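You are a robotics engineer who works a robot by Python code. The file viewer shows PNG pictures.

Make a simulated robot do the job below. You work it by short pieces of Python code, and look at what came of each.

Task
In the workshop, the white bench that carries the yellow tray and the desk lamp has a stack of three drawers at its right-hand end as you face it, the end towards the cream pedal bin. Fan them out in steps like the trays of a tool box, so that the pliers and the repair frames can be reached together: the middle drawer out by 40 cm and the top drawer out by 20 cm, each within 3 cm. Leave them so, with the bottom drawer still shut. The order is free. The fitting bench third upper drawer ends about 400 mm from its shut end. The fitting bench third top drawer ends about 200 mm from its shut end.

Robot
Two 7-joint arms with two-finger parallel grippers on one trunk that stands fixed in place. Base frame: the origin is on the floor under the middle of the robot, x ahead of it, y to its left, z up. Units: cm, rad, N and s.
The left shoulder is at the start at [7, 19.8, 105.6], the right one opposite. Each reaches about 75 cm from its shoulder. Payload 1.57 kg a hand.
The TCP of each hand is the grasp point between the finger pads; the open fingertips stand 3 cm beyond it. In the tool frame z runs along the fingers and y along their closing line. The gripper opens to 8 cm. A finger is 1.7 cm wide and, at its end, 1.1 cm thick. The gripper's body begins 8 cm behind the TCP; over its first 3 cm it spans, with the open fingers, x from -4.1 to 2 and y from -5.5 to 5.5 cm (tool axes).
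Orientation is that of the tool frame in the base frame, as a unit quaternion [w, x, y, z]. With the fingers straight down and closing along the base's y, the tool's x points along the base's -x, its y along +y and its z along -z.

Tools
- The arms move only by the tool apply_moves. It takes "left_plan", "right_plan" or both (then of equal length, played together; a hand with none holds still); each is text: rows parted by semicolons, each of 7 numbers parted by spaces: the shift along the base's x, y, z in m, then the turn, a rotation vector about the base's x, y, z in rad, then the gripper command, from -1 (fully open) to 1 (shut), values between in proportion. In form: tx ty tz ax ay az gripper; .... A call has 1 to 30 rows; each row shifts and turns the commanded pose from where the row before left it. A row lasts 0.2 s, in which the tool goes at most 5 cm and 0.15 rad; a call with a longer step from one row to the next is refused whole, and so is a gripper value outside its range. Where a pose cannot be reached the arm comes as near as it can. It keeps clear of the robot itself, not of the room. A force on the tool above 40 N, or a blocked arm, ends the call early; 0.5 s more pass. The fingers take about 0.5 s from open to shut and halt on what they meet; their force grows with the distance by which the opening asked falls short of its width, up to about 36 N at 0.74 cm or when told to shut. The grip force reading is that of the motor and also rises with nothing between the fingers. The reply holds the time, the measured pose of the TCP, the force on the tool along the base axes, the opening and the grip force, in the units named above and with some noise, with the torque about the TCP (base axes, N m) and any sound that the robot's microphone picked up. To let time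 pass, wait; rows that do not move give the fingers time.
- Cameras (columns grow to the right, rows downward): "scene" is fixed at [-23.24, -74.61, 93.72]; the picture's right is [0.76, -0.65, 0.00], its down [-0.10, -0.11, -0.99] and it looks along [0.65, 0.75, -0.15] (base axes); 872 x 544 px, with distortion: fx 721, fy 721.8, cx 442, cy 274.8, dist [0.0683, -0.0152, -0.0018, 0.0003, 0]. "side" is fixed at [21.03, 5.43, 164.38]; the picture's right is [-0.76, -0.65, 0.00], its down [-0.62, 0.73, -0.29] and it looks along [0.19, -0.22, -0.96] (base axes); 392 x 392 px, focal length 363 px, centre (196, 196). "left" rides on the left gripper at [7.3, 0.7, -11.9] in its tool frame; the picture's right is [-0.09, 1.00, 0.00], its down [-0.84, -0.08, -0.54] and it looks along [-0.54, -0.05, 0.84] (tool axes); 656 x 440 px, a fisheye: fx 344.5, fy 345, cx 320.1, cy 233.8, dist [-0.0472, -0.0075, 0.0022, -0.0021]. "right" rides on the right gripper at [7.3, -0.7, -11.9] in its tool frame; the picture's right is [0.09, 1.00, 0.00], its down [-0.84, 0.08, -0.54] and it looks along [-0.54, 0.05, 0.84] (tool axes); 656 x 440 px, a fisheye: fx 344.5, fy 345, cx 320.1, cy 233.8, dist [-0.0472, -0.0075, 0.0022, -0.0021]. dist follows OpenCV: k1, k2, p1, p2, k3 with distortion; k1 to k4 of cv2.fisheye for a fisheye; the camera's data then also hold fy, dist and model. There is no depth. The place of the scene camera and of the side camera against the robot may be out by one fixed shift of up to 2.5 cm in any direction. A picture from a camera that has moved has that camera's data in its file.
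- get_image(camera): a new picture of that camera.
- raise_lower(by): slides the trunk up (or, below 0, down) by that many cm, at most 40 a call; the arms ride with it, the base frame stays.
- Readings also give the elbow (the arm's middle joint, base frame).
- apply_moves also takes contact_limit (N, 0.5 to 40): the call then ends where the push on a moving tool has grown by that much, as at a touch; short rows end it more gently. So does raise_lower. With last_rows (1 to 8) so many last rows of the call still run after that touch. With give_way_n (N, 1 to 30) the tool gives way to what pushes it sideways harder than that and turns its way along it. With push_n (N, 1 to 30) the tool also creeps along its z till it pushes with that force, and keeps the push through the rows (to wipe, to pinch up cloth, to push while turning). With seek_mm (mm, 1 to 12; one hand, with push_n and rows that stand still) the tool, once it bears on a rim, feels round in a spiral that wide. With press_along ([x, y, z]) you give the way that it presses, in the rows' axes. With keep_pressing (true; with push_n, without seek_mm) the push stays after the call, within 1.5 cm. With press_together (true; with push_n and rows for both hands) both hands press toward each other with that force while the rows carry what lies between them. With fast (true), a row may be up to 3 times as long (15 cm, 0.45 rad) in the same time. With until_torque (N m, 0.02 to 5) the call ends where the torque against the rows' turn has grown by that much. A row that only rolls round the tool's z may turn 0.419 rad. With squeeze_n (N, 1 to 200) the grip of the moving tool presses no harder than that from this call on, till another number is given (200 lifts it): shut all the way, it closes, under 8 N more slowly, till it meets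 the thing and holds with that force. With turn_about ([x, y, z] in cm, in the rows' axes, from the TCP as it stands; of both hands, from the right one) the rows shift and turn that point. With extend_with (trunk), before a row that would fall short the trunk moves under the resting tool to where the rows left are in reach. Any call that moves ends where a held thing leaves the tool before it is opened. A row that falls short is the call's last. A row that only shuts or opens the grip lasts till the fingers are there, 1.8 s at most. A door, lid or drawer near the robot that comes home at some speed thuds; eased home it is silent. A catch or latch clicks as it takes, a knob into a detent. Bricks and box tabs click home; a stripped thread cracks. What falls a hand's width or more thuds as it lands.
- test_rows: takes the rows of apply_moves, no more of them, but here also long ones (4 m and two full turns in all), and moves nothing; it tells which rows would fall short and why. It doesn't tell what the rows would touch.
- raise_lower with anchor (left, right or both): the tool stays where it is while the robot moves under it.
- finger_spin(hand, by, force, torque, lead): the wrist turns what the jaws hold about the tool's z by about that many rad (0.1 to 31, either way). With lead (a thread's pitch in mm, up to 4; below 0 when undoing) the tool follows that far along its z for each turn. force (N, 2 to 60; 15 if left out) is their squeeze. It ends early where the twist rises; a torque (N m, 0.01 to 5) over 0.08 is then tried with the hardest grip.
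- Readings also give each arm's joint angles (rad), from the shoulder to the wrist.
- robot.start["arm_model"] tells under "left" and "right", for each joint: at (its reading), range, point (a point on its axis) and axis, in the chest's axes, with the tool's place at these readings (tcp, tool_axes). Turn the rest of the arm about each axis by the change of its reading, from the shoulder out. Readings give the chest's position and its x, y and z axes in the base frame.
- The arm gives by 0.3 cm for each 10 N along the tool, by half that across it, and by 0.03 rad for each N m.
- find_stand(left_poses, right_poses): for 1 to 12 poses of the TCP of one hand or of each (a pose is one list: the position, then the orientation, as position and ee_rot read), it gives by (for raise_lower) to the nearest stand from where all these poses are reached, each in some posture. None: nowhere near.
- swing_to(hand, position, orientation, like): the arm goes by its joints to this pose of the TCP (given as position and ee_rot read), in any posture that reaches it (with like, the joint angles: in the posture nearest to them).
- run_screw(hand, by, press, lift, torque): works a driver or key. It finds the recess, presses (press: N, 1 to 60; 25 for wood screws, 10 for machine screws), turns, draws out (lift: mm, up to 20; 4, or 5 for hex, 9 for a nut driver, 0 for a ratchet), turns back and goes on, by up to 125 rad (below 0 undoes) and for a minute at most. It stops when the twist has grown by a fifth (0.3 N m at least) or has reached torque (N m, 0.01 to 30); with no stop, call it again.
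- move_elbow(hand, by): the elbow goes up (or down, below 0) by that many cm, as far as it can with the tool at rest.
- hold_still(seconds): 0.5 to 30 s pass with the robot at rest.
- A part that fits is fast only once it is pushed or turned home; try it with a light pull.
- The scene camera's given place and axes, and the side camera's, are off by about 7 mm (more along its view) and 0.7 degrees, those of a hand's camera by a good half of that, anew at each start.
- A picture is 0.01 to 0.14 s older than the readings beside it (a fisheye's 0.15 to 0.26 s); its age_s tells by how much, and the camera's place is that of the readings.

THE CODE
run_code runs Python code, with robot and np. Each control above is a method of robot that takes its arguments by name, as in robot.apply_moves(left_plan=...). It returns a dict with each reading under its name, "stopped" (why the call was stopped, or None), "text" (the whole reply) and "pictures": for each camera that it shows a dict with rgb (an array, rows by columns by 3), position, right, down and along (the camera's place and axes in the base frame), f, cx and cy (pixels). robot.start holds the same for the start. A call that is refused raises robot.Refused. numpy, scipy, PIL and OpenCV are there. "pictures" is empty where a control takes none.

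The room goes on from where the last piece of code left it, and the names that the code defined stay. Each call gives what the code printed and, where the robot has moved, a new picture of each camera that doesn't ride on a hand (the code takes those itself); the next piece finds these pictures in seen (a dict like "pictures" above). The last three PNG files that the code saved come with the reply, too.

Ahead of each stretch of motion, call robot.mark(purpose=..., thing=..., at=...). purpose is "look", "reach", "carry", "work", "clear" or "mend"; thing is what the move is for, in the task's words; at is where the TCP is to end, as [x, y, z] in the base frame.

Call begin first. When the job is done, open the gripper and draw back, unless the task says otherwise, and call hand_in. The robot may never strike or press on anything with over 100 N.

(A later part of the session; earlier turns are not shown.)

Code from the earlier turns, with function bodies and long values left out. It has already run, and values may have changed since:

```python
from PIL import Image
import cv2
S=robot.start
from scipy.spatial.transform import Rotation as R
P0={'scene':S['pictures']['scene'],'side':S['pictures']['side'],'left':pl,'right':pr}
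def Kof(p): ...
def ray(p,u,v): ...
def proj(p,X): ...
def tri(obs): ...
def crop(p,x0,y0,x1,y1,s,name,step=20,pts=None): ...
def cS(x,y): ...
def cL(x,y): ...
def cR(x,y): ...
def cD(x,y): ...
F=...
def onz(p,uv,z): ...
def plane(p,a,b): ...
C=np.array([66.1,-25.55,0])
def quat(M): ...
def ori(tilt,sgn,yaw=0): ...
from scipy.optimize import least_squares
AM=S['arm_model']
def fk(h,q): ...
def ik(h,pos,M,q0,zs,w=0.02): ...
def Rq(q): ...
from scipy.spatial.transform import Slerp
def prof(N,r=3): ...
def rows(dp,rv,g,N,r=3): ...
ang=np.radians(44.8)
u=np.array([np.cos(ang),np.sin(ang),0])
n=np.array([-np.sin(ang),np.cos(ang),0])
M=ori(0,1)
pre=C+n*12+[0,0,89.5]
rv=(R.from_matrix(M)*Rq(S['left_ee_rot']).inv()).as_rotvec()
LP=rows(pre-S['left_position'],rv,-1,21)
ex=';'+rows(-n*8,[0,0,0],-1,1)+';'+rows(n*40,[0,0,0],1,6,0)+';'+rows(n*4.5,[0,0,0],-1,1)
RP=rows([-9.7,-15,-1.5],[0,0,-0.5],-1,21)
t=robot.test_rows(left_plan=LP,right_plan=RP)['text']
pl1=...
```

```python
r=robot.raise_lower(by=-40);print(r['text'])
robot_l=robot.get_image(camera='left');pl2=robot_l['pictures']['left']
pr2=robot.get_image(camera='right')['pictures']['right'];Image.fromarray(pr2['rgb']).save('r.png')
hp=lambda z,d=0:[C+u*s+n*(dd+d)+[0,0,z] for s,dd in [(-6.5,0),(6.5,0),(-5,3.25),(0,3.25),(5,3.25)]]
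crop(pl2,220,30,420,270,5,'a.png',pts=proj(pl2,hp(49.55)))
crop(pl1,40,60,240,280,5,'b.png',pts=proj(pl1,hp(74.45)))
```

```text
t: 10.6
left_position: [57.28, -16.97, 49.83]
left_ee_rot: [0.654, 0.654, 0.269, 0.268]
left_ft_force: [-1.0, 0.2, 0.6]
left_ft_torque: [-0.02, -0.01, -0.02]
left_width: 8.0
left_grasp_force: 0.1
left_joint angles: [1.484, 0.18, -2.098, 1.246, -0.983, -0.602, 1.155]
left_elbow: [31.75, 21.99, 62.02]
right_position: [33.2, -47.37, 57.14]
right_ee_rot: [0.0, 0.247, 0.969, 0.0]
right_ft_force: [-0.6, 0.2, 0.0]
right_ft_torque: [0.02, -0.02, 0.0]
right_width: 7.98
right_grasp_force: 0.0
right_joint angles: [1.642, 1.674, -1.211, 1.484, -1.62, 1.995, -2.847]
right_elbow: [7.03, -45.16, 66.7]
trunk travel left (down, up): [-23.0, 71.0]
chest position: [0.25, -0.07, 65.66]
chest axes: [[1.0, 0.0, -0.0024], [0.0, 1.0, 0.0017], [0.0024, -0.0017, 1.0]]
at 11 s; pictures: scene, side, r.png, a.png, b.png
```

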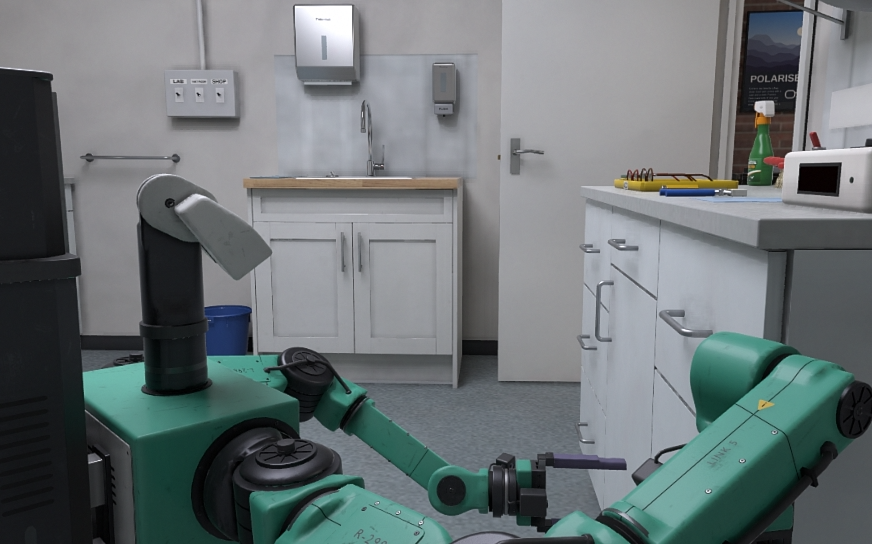

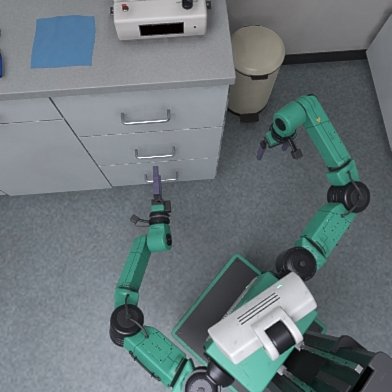

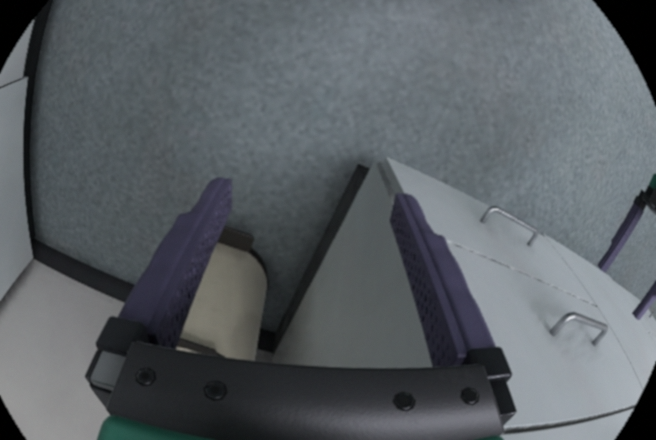

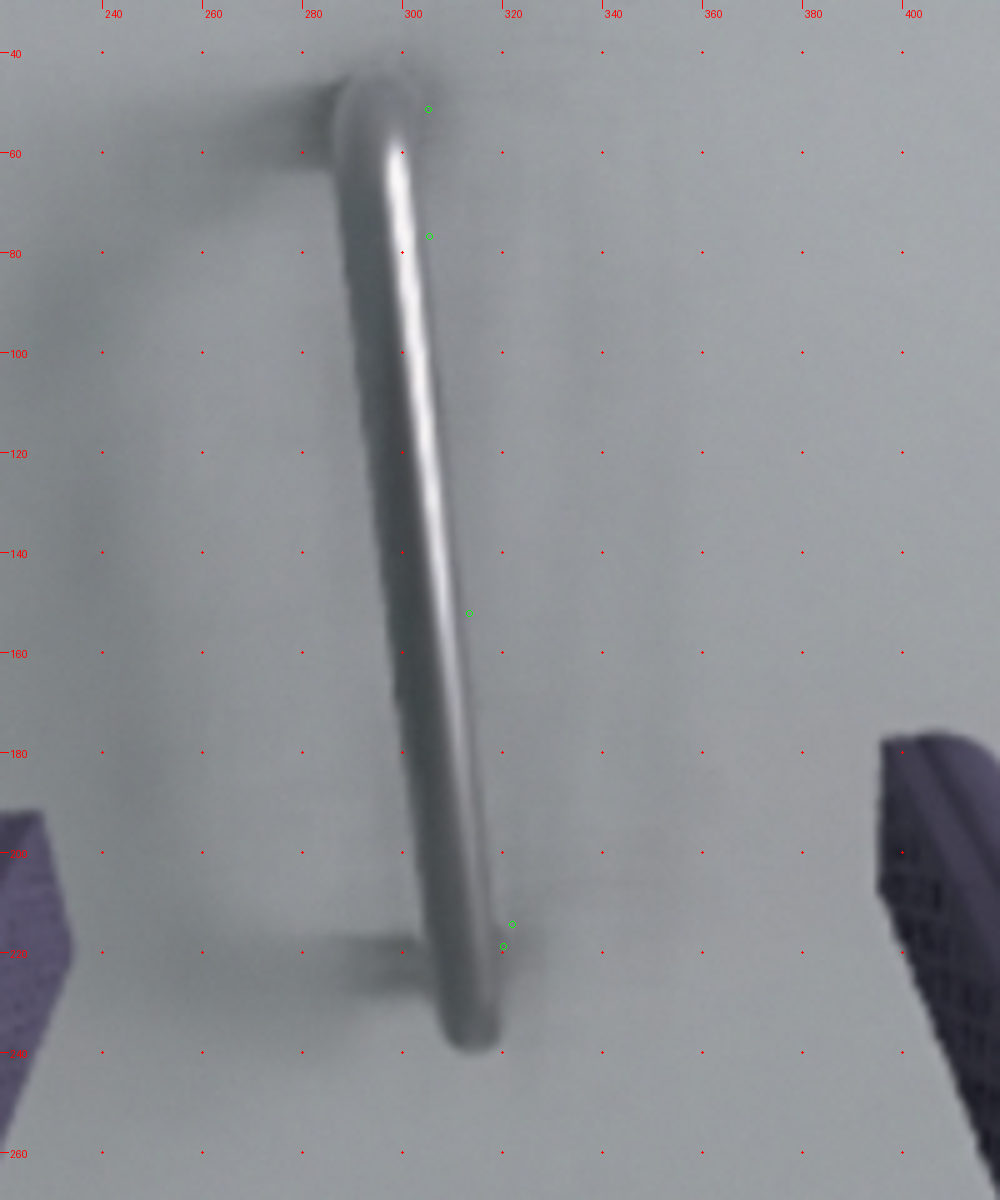

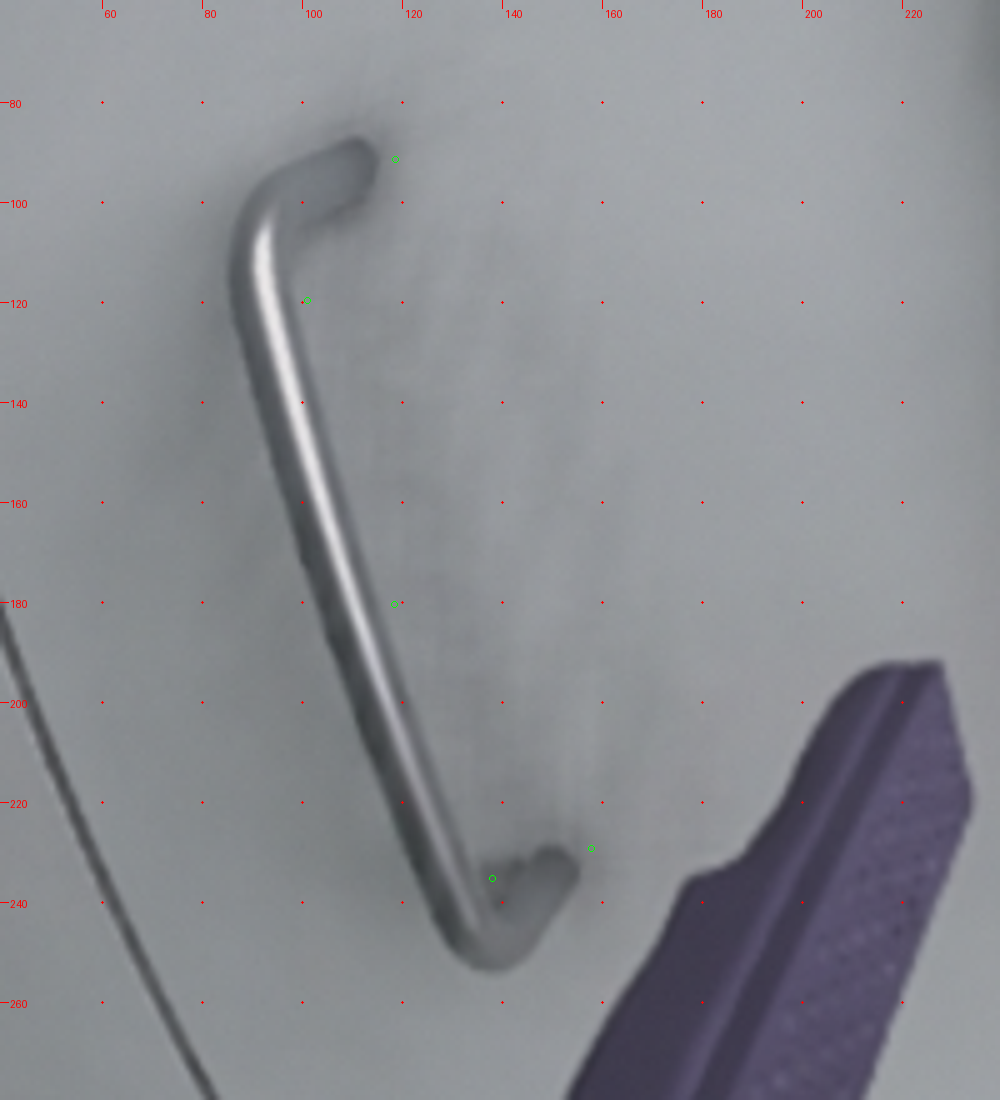

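```python
Ml=Rq(r['left_ee_rot']).as_matrix();tp=np.array(r['left_position'])
print(proj(pl2,[tp+Ml@np.array([x,y,3]) for x in (0.85,-0.85) for y in (-4,4)]))
crop(pl2,480,20,656,260,5,'a.png',pts=proj(pl2,hp(73.8)))
crop(pr2,460,170,656,370,5,'b.png',pts=proj(pr2,hp(48.85)+[tp+Ml@np.array([0,y,3]) for y in (-4.55,4.55)]))
crop(pl2,0,60,160,300,5,'c.png',pts=proj(pl2,hp(23.9)))
```

```text
[[234.92 189.28]
 [398.4  175.44]
 [241.64 218.89]
 [397.92 206.34]]
at 11 s; pictures: a.png, b.png, c.png
```

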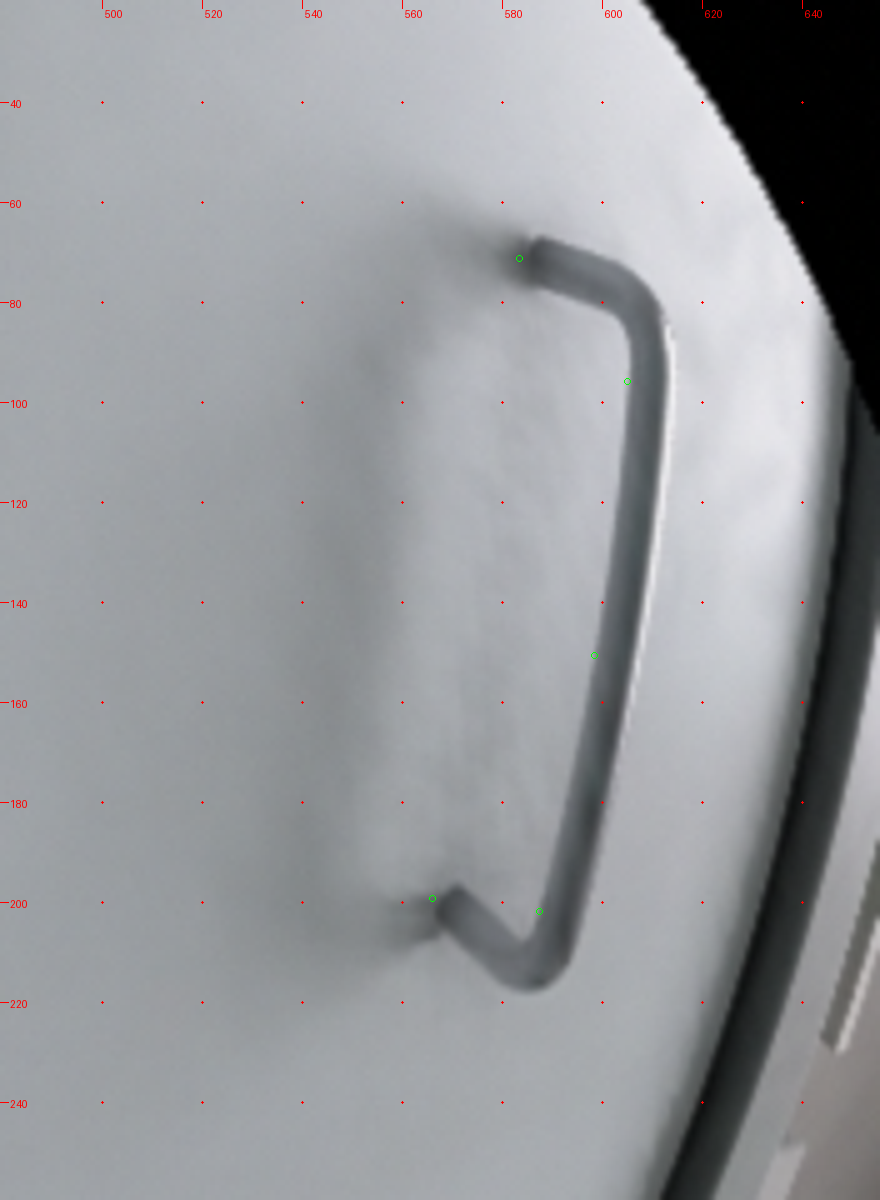

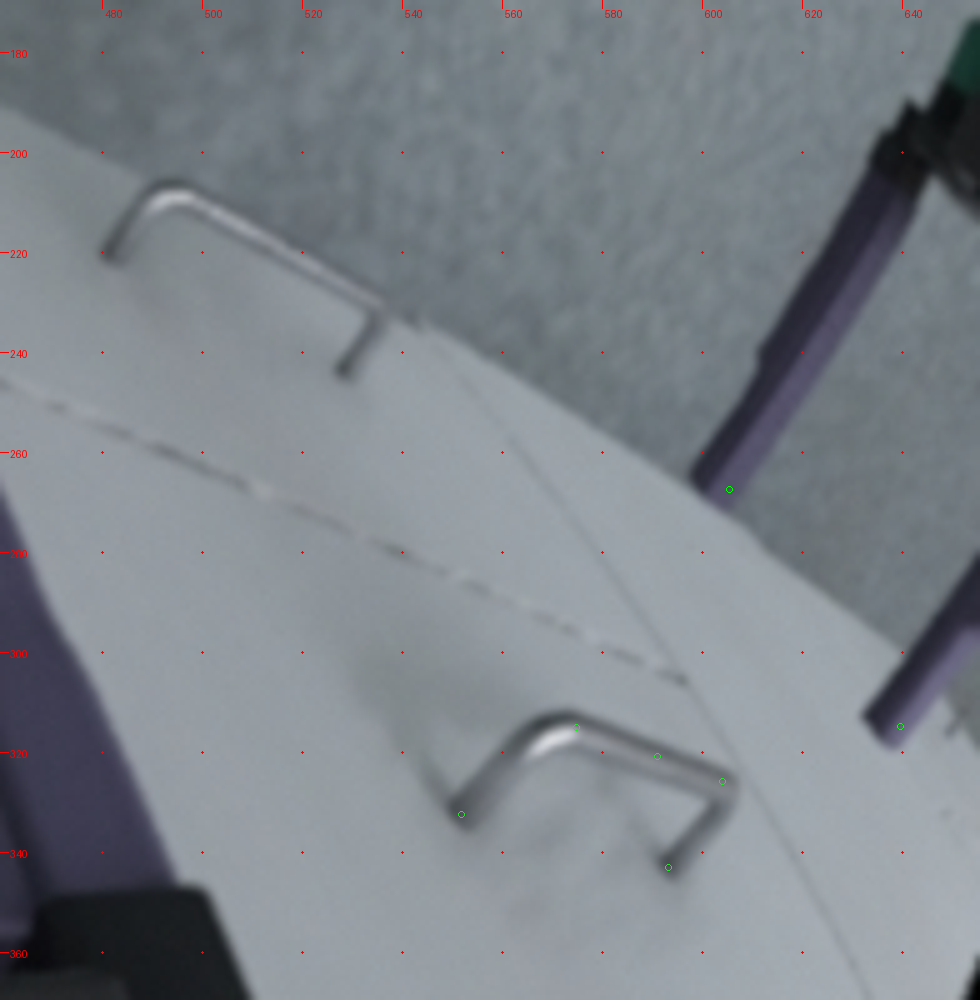

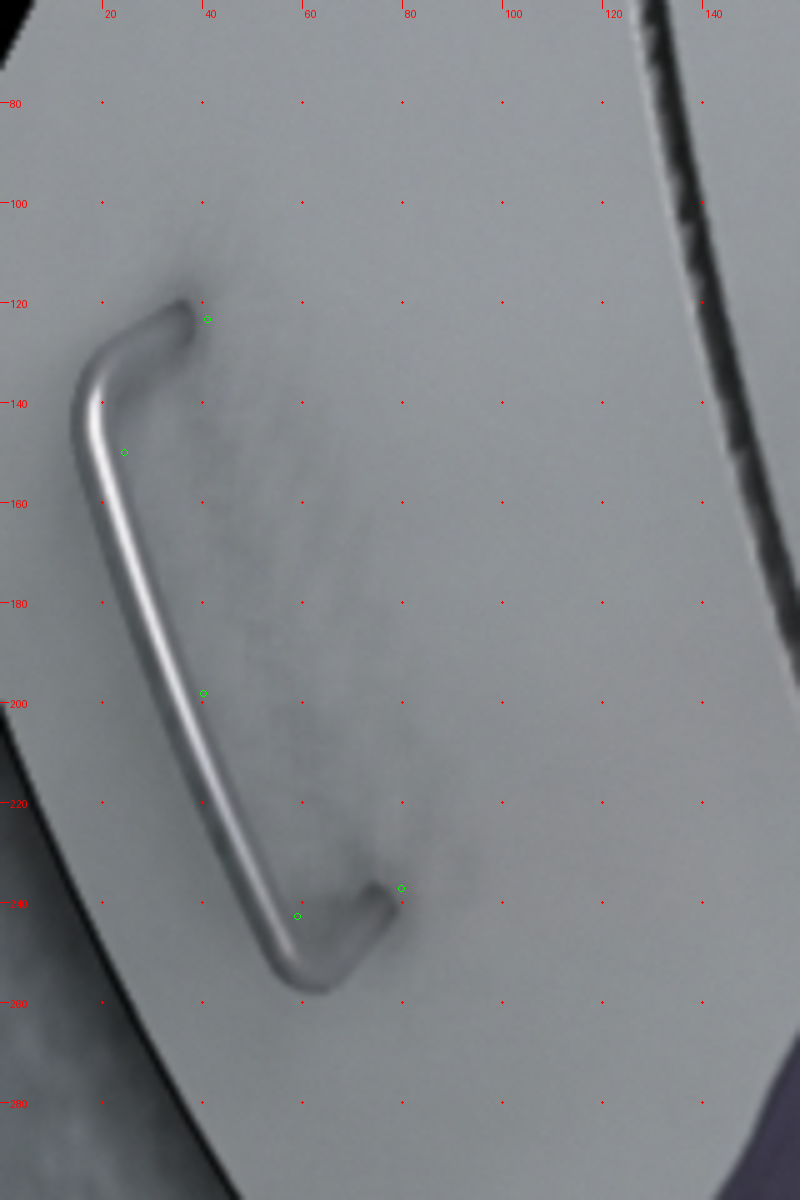

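```python
def cc(x0,y0,s=5): return lambda x,y:(x0+x/s-.5,y0+y/s-.5)
OB=[]
for k,o in F.items():
    if k=='g3L': continue
    for c,uv in o.items(): OB.append((c,P0[c],k,uv))
a=cc(480,20);b=cc(460,170);c_=cc(0,60);d_=cc(40,60)
OB+=[('left',pl2,'tL',a(540,260)),('left',pl2,'tR',a(452,903)),('right',pr2,'mR',b(458,816)),('right',pr2,'mL',b(668,868)),('right',pr2,'bR',b(109,259)),('right',pr2,'bL',b(343,374)),
     ('left',pl2,'bL',c_(183,323)),('left',pl2,'bR',c_(380,902)),('left',pl1,'tL',d_(355,166)),('left',pl1,'tR',d_(553,872))]
e_=cc(220,30)
LN=[('left',pl2,'m',e_(383,280)),('left',pl2,'m',e_(420,600)),('left',pl2,'m',e_(456,880)),('left',pl2,'t',a(651,420)),('left',pl2,'t',a(618,650)),('left',pl2,'t',a(568,880)),
    ('left',pl1,'t',d_(273,340)),('left',pl1,'t',d_(351,600)),('left',pl1,'t',d_(440,840)),('right',pr2,'m',b(657,757))]
cams=['scene','side','left','right']
def adj(p,v):
    A=np.array([p['right'],p['down'],p['along']]).T;A2=A@R.from_rotvec(v[3:]).as_matrix()
    q=dict(p);q['position']=np.array(p['position'])+A@v[:3];q['right'],q['down'],q['along']=A2.T;return q
def unpack(x):
    th=x[0];uu=np.array([np.cos(th),np.sin(th),0]);nn=np.array([-np.sin(th),np.cos(th),0]);Cc=np.array([x[1],x[2],0])
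    Z=dict(t=x[3],m=x[4],b=x[5],g1=x[6],g2=x[7],g3=x[8]);return uu,nn,Cc,Z,x[9],x[10],x[11],{c:x[12+6*i:18+6*i] for i,c in enumerate(cams)}
def res(x):
    uu,nn,Cc,Z,hw,dw,so,V=unpack(x);o=[]
    for c,p,k,uv in OB:
        X=Cc+uu*(1 if k[-1]=='L' else -1)*(dw if k[0]=='g' else hw)+[0,0,Z[k[:-1]]];o+=list(proj(adj(p,V[c]),X)[0]-uv)
    for c,p,k,uv in LN:
        oo,d=ray(adj(p,V[c]),*uv);X=Cc+nn*so+[0,0,Z[k]];w=np.cross(d,uu);w/=np.linalg.norm(w);o.append(w@(X-oo)/np.linalg.norm(X-oo)*345)
    for c in cams:
        s=(1.5,0.012) if c in('scene','side') else (0.3,0.006);o+=list(V[c][:3]/s[0]*.7)+list(V[c][3:]/s[1]*.7)
    return np.array(o)
x0=np.r_[ang,66.1,-25.55,74,49,24,61.5,36.5,12,6.5,22.5,3.25,np.zeros(24)]
so_=least_squares(res,x0);x=so_.x;sd=np.sqrt(np.diag(np.linalg.inv(so_.jac.T@so_.jac)))*np.std(so_.fun)
print('rms',np.std(so_.fun),'ang',np.degrees(x[0]),np.degrees(sd[0]));print(x[1:12]);print(sd[1:12])
uu,nn,Cc,Z,hw,dw,so,V=unpack(x);print({c:(v[:3],np.degrees(v[3:])) for c,v in V.items()})
print('shift',(Cc-C)@uu,(Cc-C)@nn)
print(proj(adj(pl2,V['left']),[tp+Ml@np.array([x_,y,3]) for x_ in (0.85,-0.85) for y in (-4,4)]))
```

```text
rms 0.3970891740545188 ang 44.814180157183394 0.08731436298279308
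[ 66.1  -25.29  74.11  49.04  23.8   61.52  36.46  12.08   6.54  22.81   3.21]
[0.05 0.09 0.08 0.09 0.1  0.09 0.12 0.29 0.01 0.04 0.03]
{'scene': (array([ 0.04, -0.9 ,  0.39]), array([0.18, 0.64, 0.06])), 'side': (array([-0.21, -0.24, -1.56]), array([-0.01,  0.11,  0.18])), 'left': (array([-0.07, -0.25,  0.27]), array([0.05, 0.27, 0.12])), 'right': (array([ 0.2 , -0.16, -0.44]), array([ 0.02, -0.05,  0.2 ]))}
shift 0.18493691940086218 0.18632636664166197
[[233.13 194.06]
 [399.44 179.81]
 [240.09 223.98]
 [398.82 211.03]]
at 11 s; pictures: none, as the robot has not moved
```

```python
u,n,C=uu,nn,Cc
G=C+n*4.0+[0,0,49.1]
robot.mark(purpose='reach',thing='handle of the middle drawer',at=[float(v) for v in G])
rv=(R.from_matrix(ori(0,1))*Rq(r['left_ee_rot']).inv()).as_rotvec()
plan=rows(G-np.array(r['left_position']),rv,np.linspace(-0.85,0,6),6,2)+';0 0 0 0 0 0 1'
r=robot.apply_moves(left_plan=plan);print(r['text'])
g_mid=np.array(r['left_position'])
pl3=robot.get_image(camera='left')['pictures']['left'];Image.fromarray(pl3['rgb']).save('l.png')
pr3=robot.get_image(camera='right')['pictures']['right'];crop(pr3,460,170,656,370,4,'b.png')
```

```text
t: 12.8
left_position: [63.34, -22.43, 49.36]
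left_ee_rot: [0.657, 0.651, 0.268, 0.27]
left_ft_force: [-0.5, -0.9, 7.1]
left_ft_torque: [-0.04, 0.06, -0.02]
left_width: 0.96
left_grasp_force: 36.5
left_joint angles: [1.419, -0.244, -2.189, 0.485, -1.374, -0.415, 1.815]
left_elbow: [30.1, 11.48, 60.63]
right_position: [33.15, -47.38, 57.09]
right_ee_rot: [0.0, 0.247, 0.969, 0.0]
right_ft_force: [-0.4, -0.1, -0.2]
right_ft_torque: [-0.01, 0.0, 0.03]
right_width: 7.98
right_grasp_force: 0.1
right_joint angles: [1.639, 1.674, -1.213, 1.484, -1.62, 1.991, -2.847]
right_elbow: [6.93, -45.26, 66.45]
left joints allow a turn about the tool's z of: [4.712, -1.222]
trunk travel left (down, up): [-23.0, 71.0]
chest position: [0.01, -0.2, 65.62]
chest axes: [[1.0, -0.0001, -0.0012], [0.0001, 1.0, 0.0017], [0.0012, -0.0017, 1.0]]
at 13 s; pictures: scene, side, l.png, b.png
```

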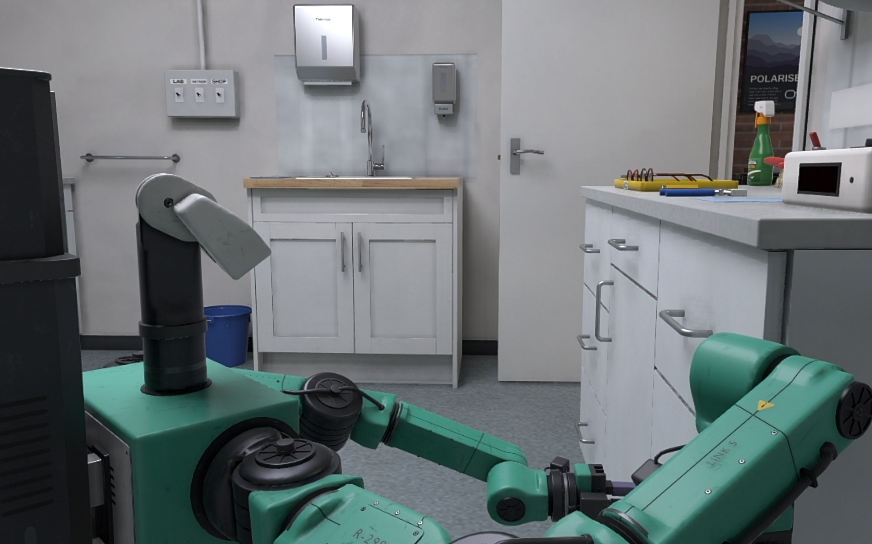

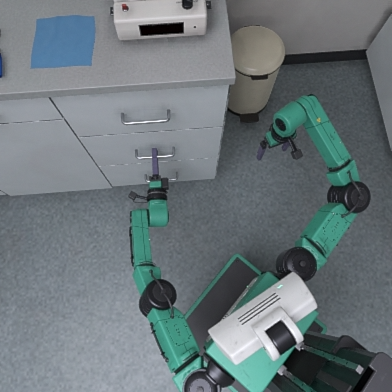

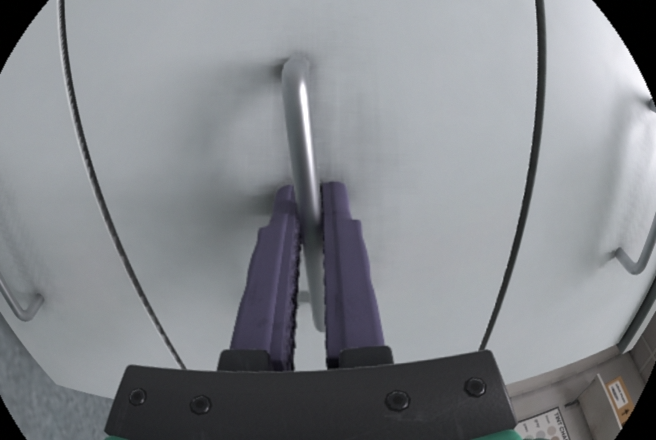

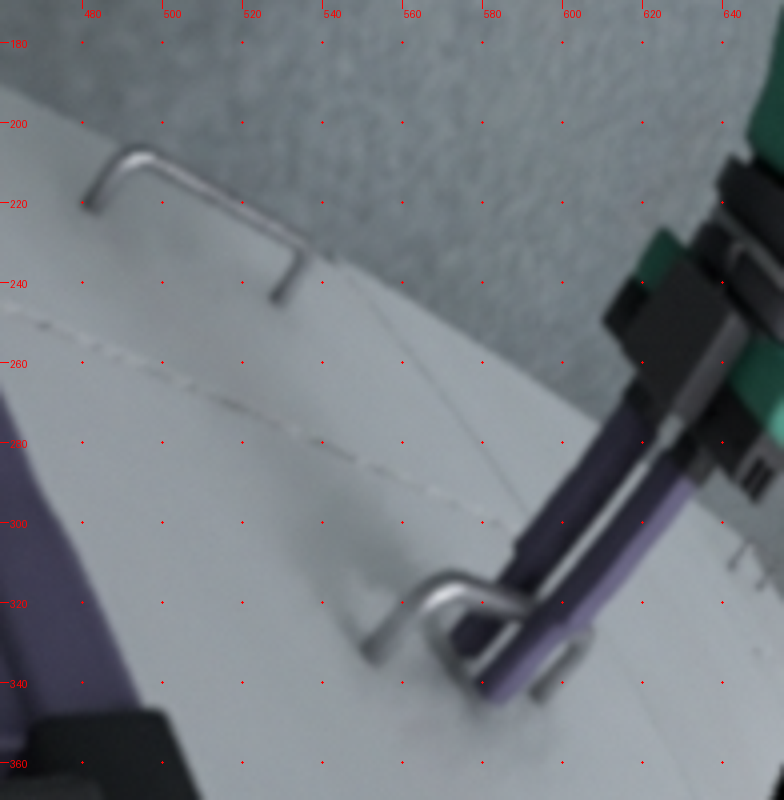

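```python
def pull(dist,N,dz=0,r_=5):
    w=prof(N,r_);return ';'.join('%.5f %.5f %.5f 0 0 0 1'%(n[0]*dist*a/100,n[1]*dist*a/100,dz/200 if i<2 else 0) for i,a in enumerate(w))
plan=pull(40,24,0.2)
t=robot.test_rows(left_plan=plan+';'+rows(n*4.5,[0,0,0],-1,2))['text'];print(t)
if t.startswith('every row'):
    robot.mark(purpose='work',thing='middle drawer, pulled out by 40 cm',at=[float(v) for v in g_mid+n*40])
    r=robot.apply_moves(left_plan=plan,give_way_n=15);print(r['text'])
    dd=np.array(r['left_position'])-g_mid;print('out',dd@n,'side',dd@u,'up',dd[2])
    pl4=robot.get_image(camera='left')['pictures']['left'];Image.fromarray(pl4['rgb']).save('l.png')
    pr4=robot.get_image(camera='right')['pictures']['right'];Image.fromarray(pr4['rgb']).save('r.png')
```

```text
every row is in reach
t: 18.0
left_position: [35.2, 5.83, 49.38]
left_ee_rot: [0.655, 0.655, 0.267, 0.266]
left_ft_force: [1.8, -2.2, 3.6]
left_ft_torque: [-0.03, 0.03, -0.32]
left_width: 0.97
left_grasp_force: 36.0
left_joint angles: [1.459, 1.452, -2.306, 2.354, -1.707, -0.625, 1.114]
left_elbow: [11.87, 44.58, 63.12]
right_position: [33.2, -47.39, 56.97]
right_ee_rot: [0.0, 0.247, 0.969, 0.0]
right_ft_force: [0.0, -0.8, -0.3]
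right_ft_torque: [-0.02, 0.0, 0.01]
right_width: 7.98
right_grasp_force: 0.1
right_joint angles: [1.639, 1.672, -1.215, 1.48, -1.62, 1.991, -2.848]
right_elbow: [6.84, -45.09, 66.77]
left joints allow a turn about the tool's z of: [4.014, -1.92]
trunk travel left (down, up): [-23.0, 71.0]
chest position: [0.19, 0.0, 65.62]
chest axes: [[1.0, 0.0, -0.0011], [0.0, 1.0, 0.001], [0.0011, -0.001, 1.0]]
out 39.88088791453913 side -0.04448761587912531 up 0.020000000000003126
at 18 s; pictures: scene, side, l.png, r.png
```

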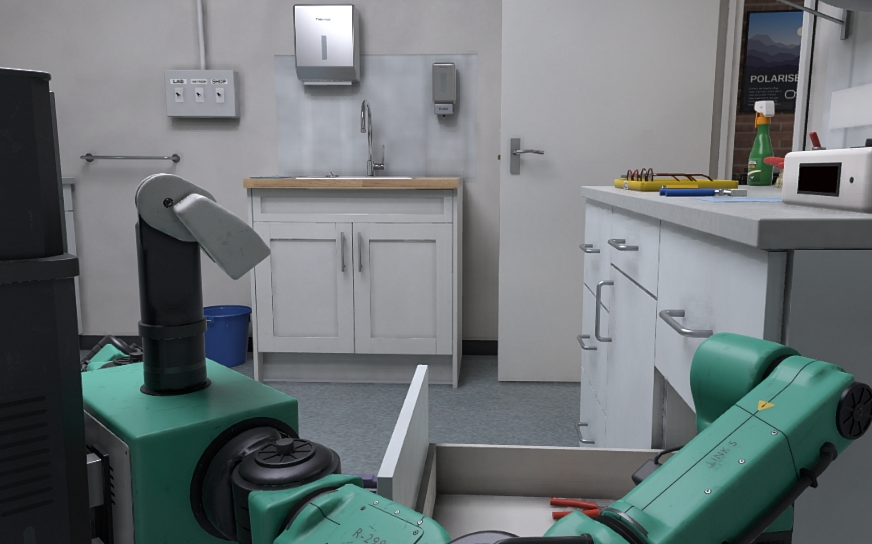

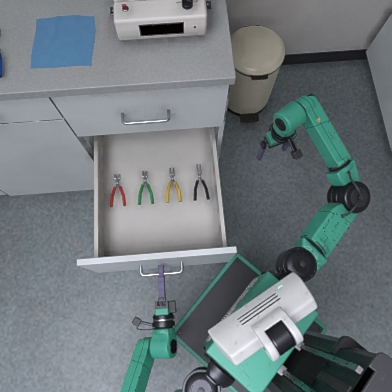

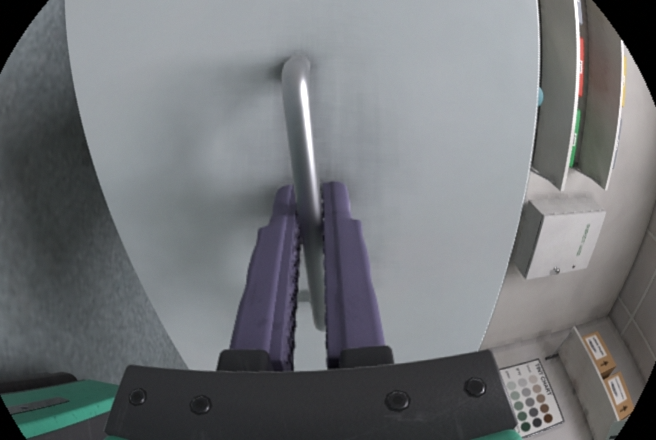

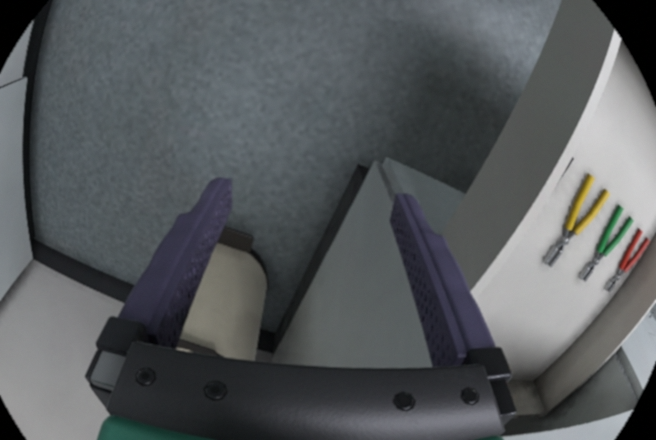

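```python
p=np.array(r['left_position'])
robot.mark(purpose='clear',thing='handle of the middle drawer',at=[float(v) for v in p+n*4.5])
r=robot.apply_moves(left_plan='0 0 0 0 0 0 -0.25;'+rows(n*4.5,[0,0,0],-0.25,3,1))
print(r['stopped'],r['left_position'],r['left_ft_force'],r['left_width'],'d',(np.array(r['left_position'])-C)@n)
if r['stopped'] is None and (np.array(r['left_position'])-p)@n>3.9:
    robot.mark(purpose='reach',thing='handle of the top drawer',at=[float(v) for v in C+n*4+[0,0,74.4]])
    r=robot.raise_lower(by=25);print(r['text'])
    pl5=robot.get_image(camera='left')['pictures']['left'];Image.fromarray(pl5['rgb']).save('l.png')
```

```text
None [32.11, 9.06, 49.2] [-0.1, 0.1, -0.6] 4.96 d 48.32236554104154
t: 25.5
left_position: [32.21, 8.98, 74.11]
left_ee_rot: [0.653, 0.654, 0.271, 0.268]
left_ft_force: [0.1, 0.7, 0.0]
left_ft_torque: [-0.03, 0.02, 0.0]
left_width: 4.96
left_grasp_force: 0.0
left_joint angles: [1.276, 1.731, -2.133, 2.435, -2.065, -0.557, 1.405]
left_elbow: [4.97, 45.01, 89.62]
right_position: [33.33, -47.3, 82.0]
right_ee_rot: [0.0, 0.247, 0.969, 0.0]
right_ft_force: [-0.1, -0.1, -0.4]
right_ft_torque: [-0.01, -0.03, 0.01]
right_width: 7.98
right_grasp_force: 0.1
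right_joint angles: [1.531, 1.676, -1.121, 1.48, -1.607, 1.979, -2.847]
right_elbow: [6.99, -44.68, 92.0]
trunk travel left (down, up): [-48.0, 46.0]
chest position: [0.21, 0.02, 90.6]
chest axes: [[1.0, 0.0, -0.0011], [0.0, 1.0, 0.0006], [0.0011, -0.0006, 1.0]]
at 26 s; pictures: scene, side, l.png
```

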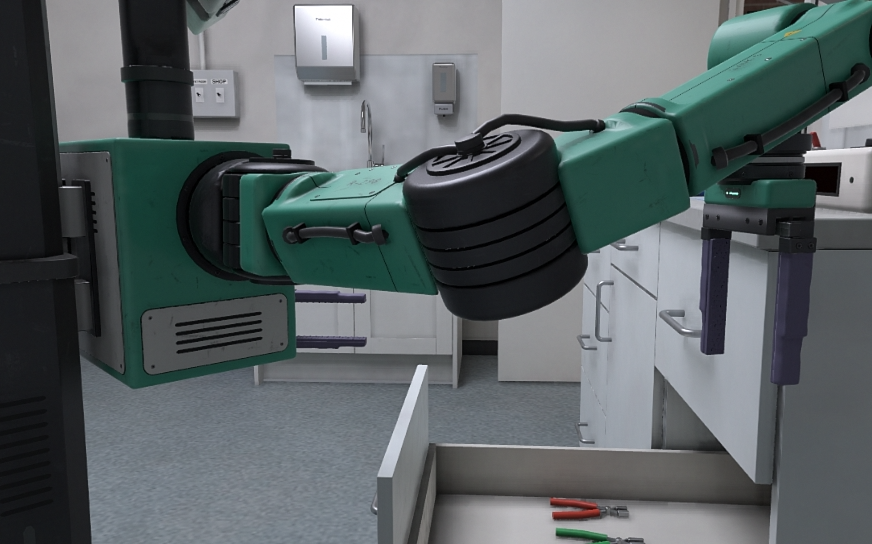

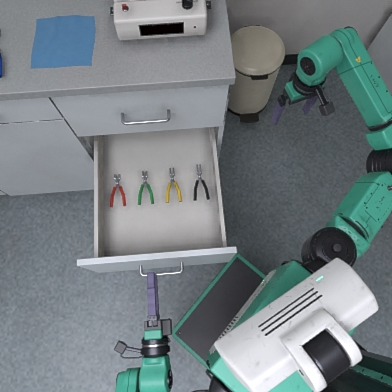

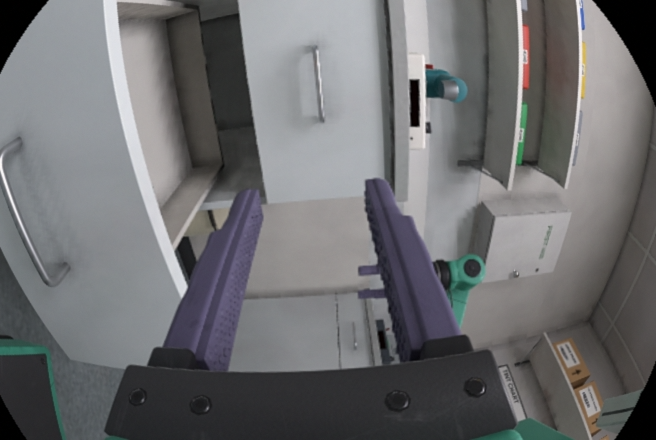

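```python
G=C+n*4.1+[0,0,74.4]
rv=(R.from_matrix(ori(0,1))*Rq(r['left_ee_rot']).inv()).as_rotvec()
plan=rows(G-np.array(r['left_position']),rv,-0.25,16,4)+';0 0 0 0 0 0 1'
t=robot.test_rows(left_plan=plan)['text'];print(t)
if t.startswith('every row'):
    r=robot.apply_moves(left_plan=plan);print(r['text'])
    g_top=np.array(r['left_position']);print('d',(g_top-C)@n)
    pl6=robot.get_image(camera='left')['pictures']['left'];Image.fromarray(pl6['rgb']).save('l.png')
```

```text
every row is in reach
t: 29.9
left_position: [63.2, -22.2, 74.44]
left_ee_rot: [0.656, 0.653, 0.266, 0.27]
left_ft_force: [0.5, 1.3, 1.4]
left_ft_torque: [-0.13, 0.04, -0.26]
left_width: 0.99
left_grasp_force: 36.0
left_joint angles: [1.365, -0.183, -1.953, 0.539, -1.56, -0.365, 1.738]
left_elbow: [30.47, 12.75, 84.96]
right_position: [33.36, -47.34, 82.05]
right_ee_rot: [0.0, 0.247, 0.969, 0.0]
right_ft_force: [0.1, 0.0, -0.6]
right_ft_torque: [0.0, 0.01, 0.0]
right_width: 7.98
right_grasp_force: 0.1
right_joint angles: [1.532, 1.679, -1.117, 1.485, -1.606, 1.983, -2.845]
right_elbow: [6.9, -44.61, 92.0]
left joints allow a turn about the tool's z of: [4.712, -1.222]
trunk travel left (down, up): [-48.0, 46.0]
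chest position: [0.22, -0.22, 90.56]
chest axes: [[1.0, 0.0001, -0.0027], [-0.0001, 1.0, 0.0019], [0.0027, -0.0019, 1.0]]
d 4.234099741723597
at 30 s; pictures: scene, side, l.png
```

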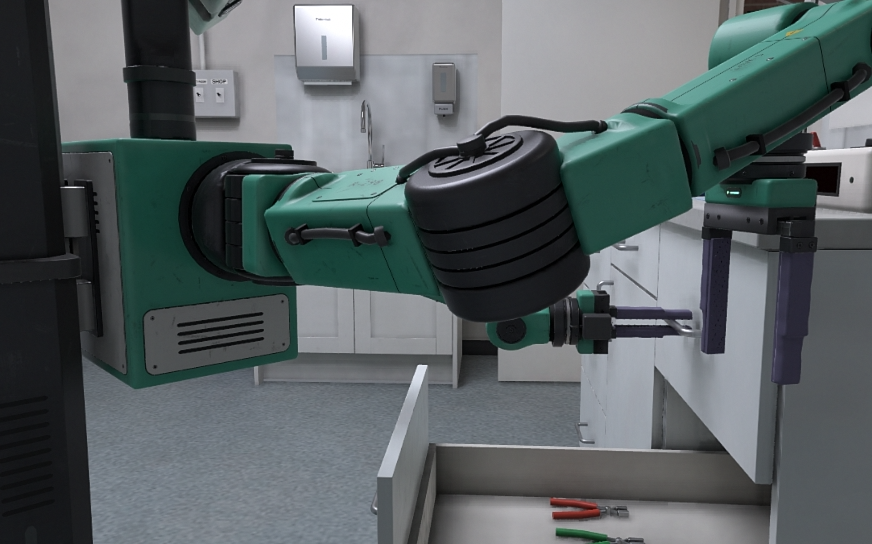

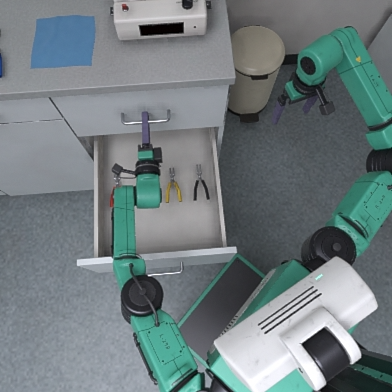

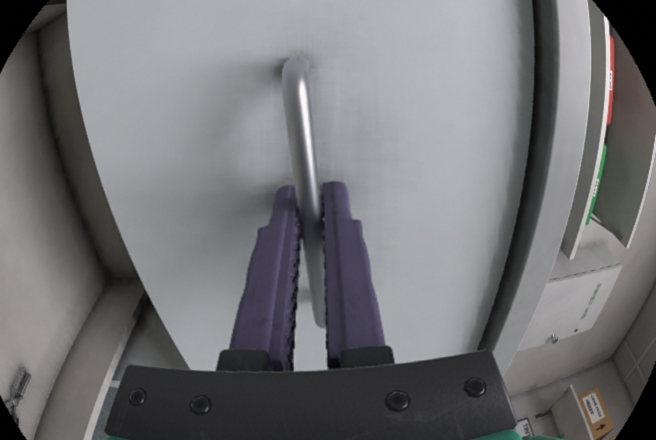

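```python
robot.mark(purpose='work',thing='top drawer, pulled out by 20 cm',at=[float(v) for v in g_top+n*20])
r=robot.apply_moves(left_plan=pull(20.1,14,0,4),give_way_n=15);print(r['text'])
dd=np.array(r['left_position'])-g_top;print('out',dd@n,'side',dd@u,'up',dd[2])
pl7=robot.get_image(camera='left')['pictures']['left'];Image.fromarray(pl7['rgb']).save('l.png')
```

```text
t: 33.1
left_position: [48.93, -7.97, 74.36]
left_ee_rot: [0.654, 0.654, 0.269, 0.27]
left_ft_force: [0.3, -1.9, 1.4]
left_ft_torque: [0.01, 0.14, 0.16]
left_width: 0.99
left_grasp_force: 35.9
left_joint angles: [1.185, 0.688, -1.819, 1.812, -1.089, -0.593, 0.742]
left_elbow: [26.07, 33.69, 82.2]
right_position: [33.28, -47.4, 82.07]
right_ee_rot: [0.0, 0.247, 0.969, 0.0]
right_ft_force: [0.1, 0.1, 0.2]
right_ft_torque: [-0.03, -0.01, 0.02]
right_width: 7.98
right_grasp_force: 0.0
right_joint angles: [1.532, 1.677, -1.117, 1.484, -1.606, 1.983, -2.847]
right_elbow: [7.14, -44.82, 92.06]
left joints allow a turn about the tool's z of: [4.189, -5.061]
trunk travel left (down, up): [-48.0, 46.0]
chest position: [0.16, -0.15, 90.63]
chest axes: [[1.0, 0.0, -0.002], [0.0, 1.0, 0.0015], [0.002, -0.0015, 1.0]]
out 20.152345549797726 side -0.09364209282114193 up -0.0799999999999983
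at 33 s; pictures: scene, side, l.png
```

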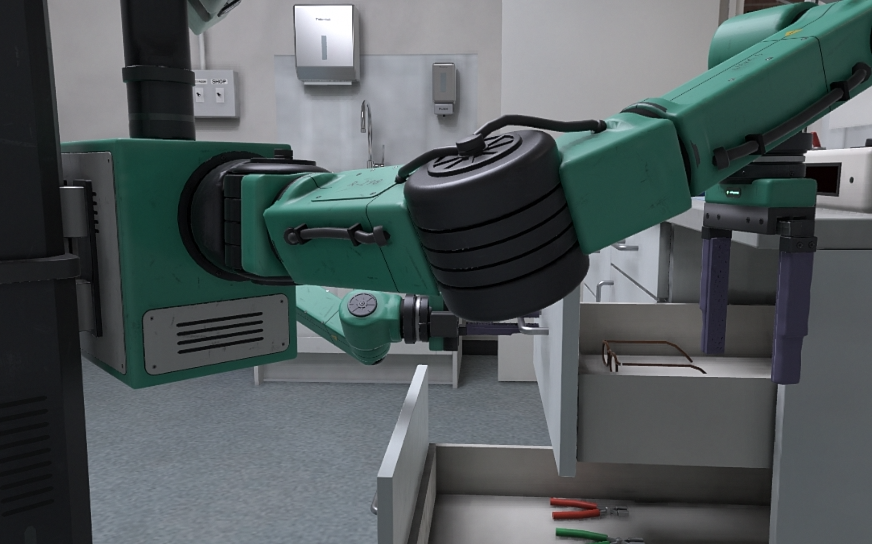

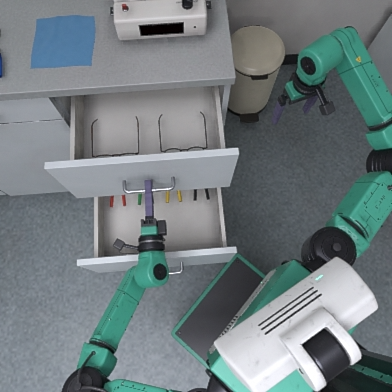

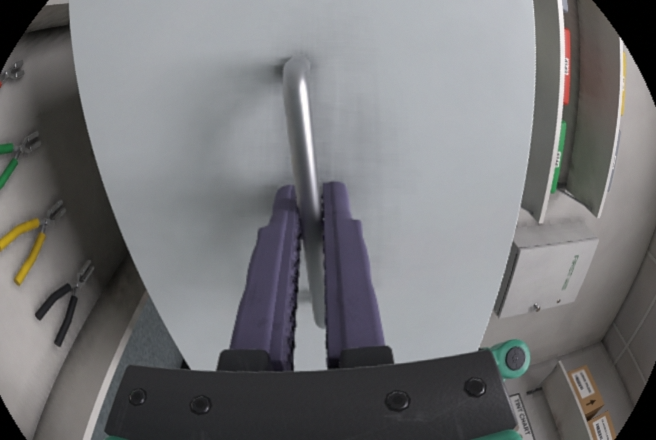

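```python
p=np.array(r['left_position']);dp=n*16+np.array([0,0,6])
plan='0 0 0 0 0 0 -0.25;'+rows(dp,[0,0,0],-1,7,2)
t=robot.test_rows(left_plan=plan)['text'];print(t)
if t.startswith('every row'):
    robot.mark(purpose='clear',thing='handle of the top drawer',at=[float(v) for v in p+dp])
    r=robot.apply_moves(left_plan=plan);print(r['text'])
pf={c:robot.get_image(camera=c)['pictures'][c] for c in cams}
pts=hp(Z['t'],20)+hp(Z['m'],40)+hp(Z['b'],0)+[C+u*s*dw+n*d+[0,0,z] for s in(-1,1) for d,z in((40,61.4),(20,61.7),(20,86.5),(0,36.4),(0,12.1))]
crop(pf['side'],30,80,270,300,5,'a.png',pts=proj(adj(pf['side'],V['side']),pts))
crop(pf['scene'],340,270,620,544,4,'b.png',pts=proj(adj(pf['scene'],V['scene']),pts))
crop(pf['right'],0,0,656,440,2,'c.png',step=100,pts=proj(adj(pf['right'],V['right']),pts))
```

```text
every row is in reach
t: 35.5
left_position: [37.64, 3.37, 80.33]
left_ee_rot: [0.654, 0.653, 0.268, 0.27]
left_ft_force: [-0.5, -0.5, 0.0]
left_ft_torque: [0.0, 0.03, -0.02]
left_width: 7.97
left_grasp_force: 0.0
left_joint angles: [1.169, 1.426, -1.82, 2.452, -1.321, -0.487, 0.815]
left_elbow: [12.6, 44.22, 87.38]
right_position: [33.25, -47.38, 82.09]
right_ee_rot: [0.0, 0.247, 0.969, 0.0]
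right_ft_force: [0.3, -0.8, 0.3]
right_ft_torque: [-0.03, -0.01, -0.02]
right_width: 7.98
right_grasp_force: 0.1
right_joint angles: [1.531, 1.676, -1.119, 1.478, -1.607, 1.981, -2.847]
right_elbow: [7.14, -44.82, 92.06]
left joints allow a turn about the tool's z of: [3.84, -2.094]
trunk travel left (down, up): [-48.0, 46.0]
chest position: [0.14, -0.04, 90.68]
chest axes: [[1.0, -0.0001, -0.0011], [0.0001, 1.0, 0.0007], [0.0011, -0.0007, 1.0]]
at 36 s; pictures: scene, side, a.png, b.png, c.png
```

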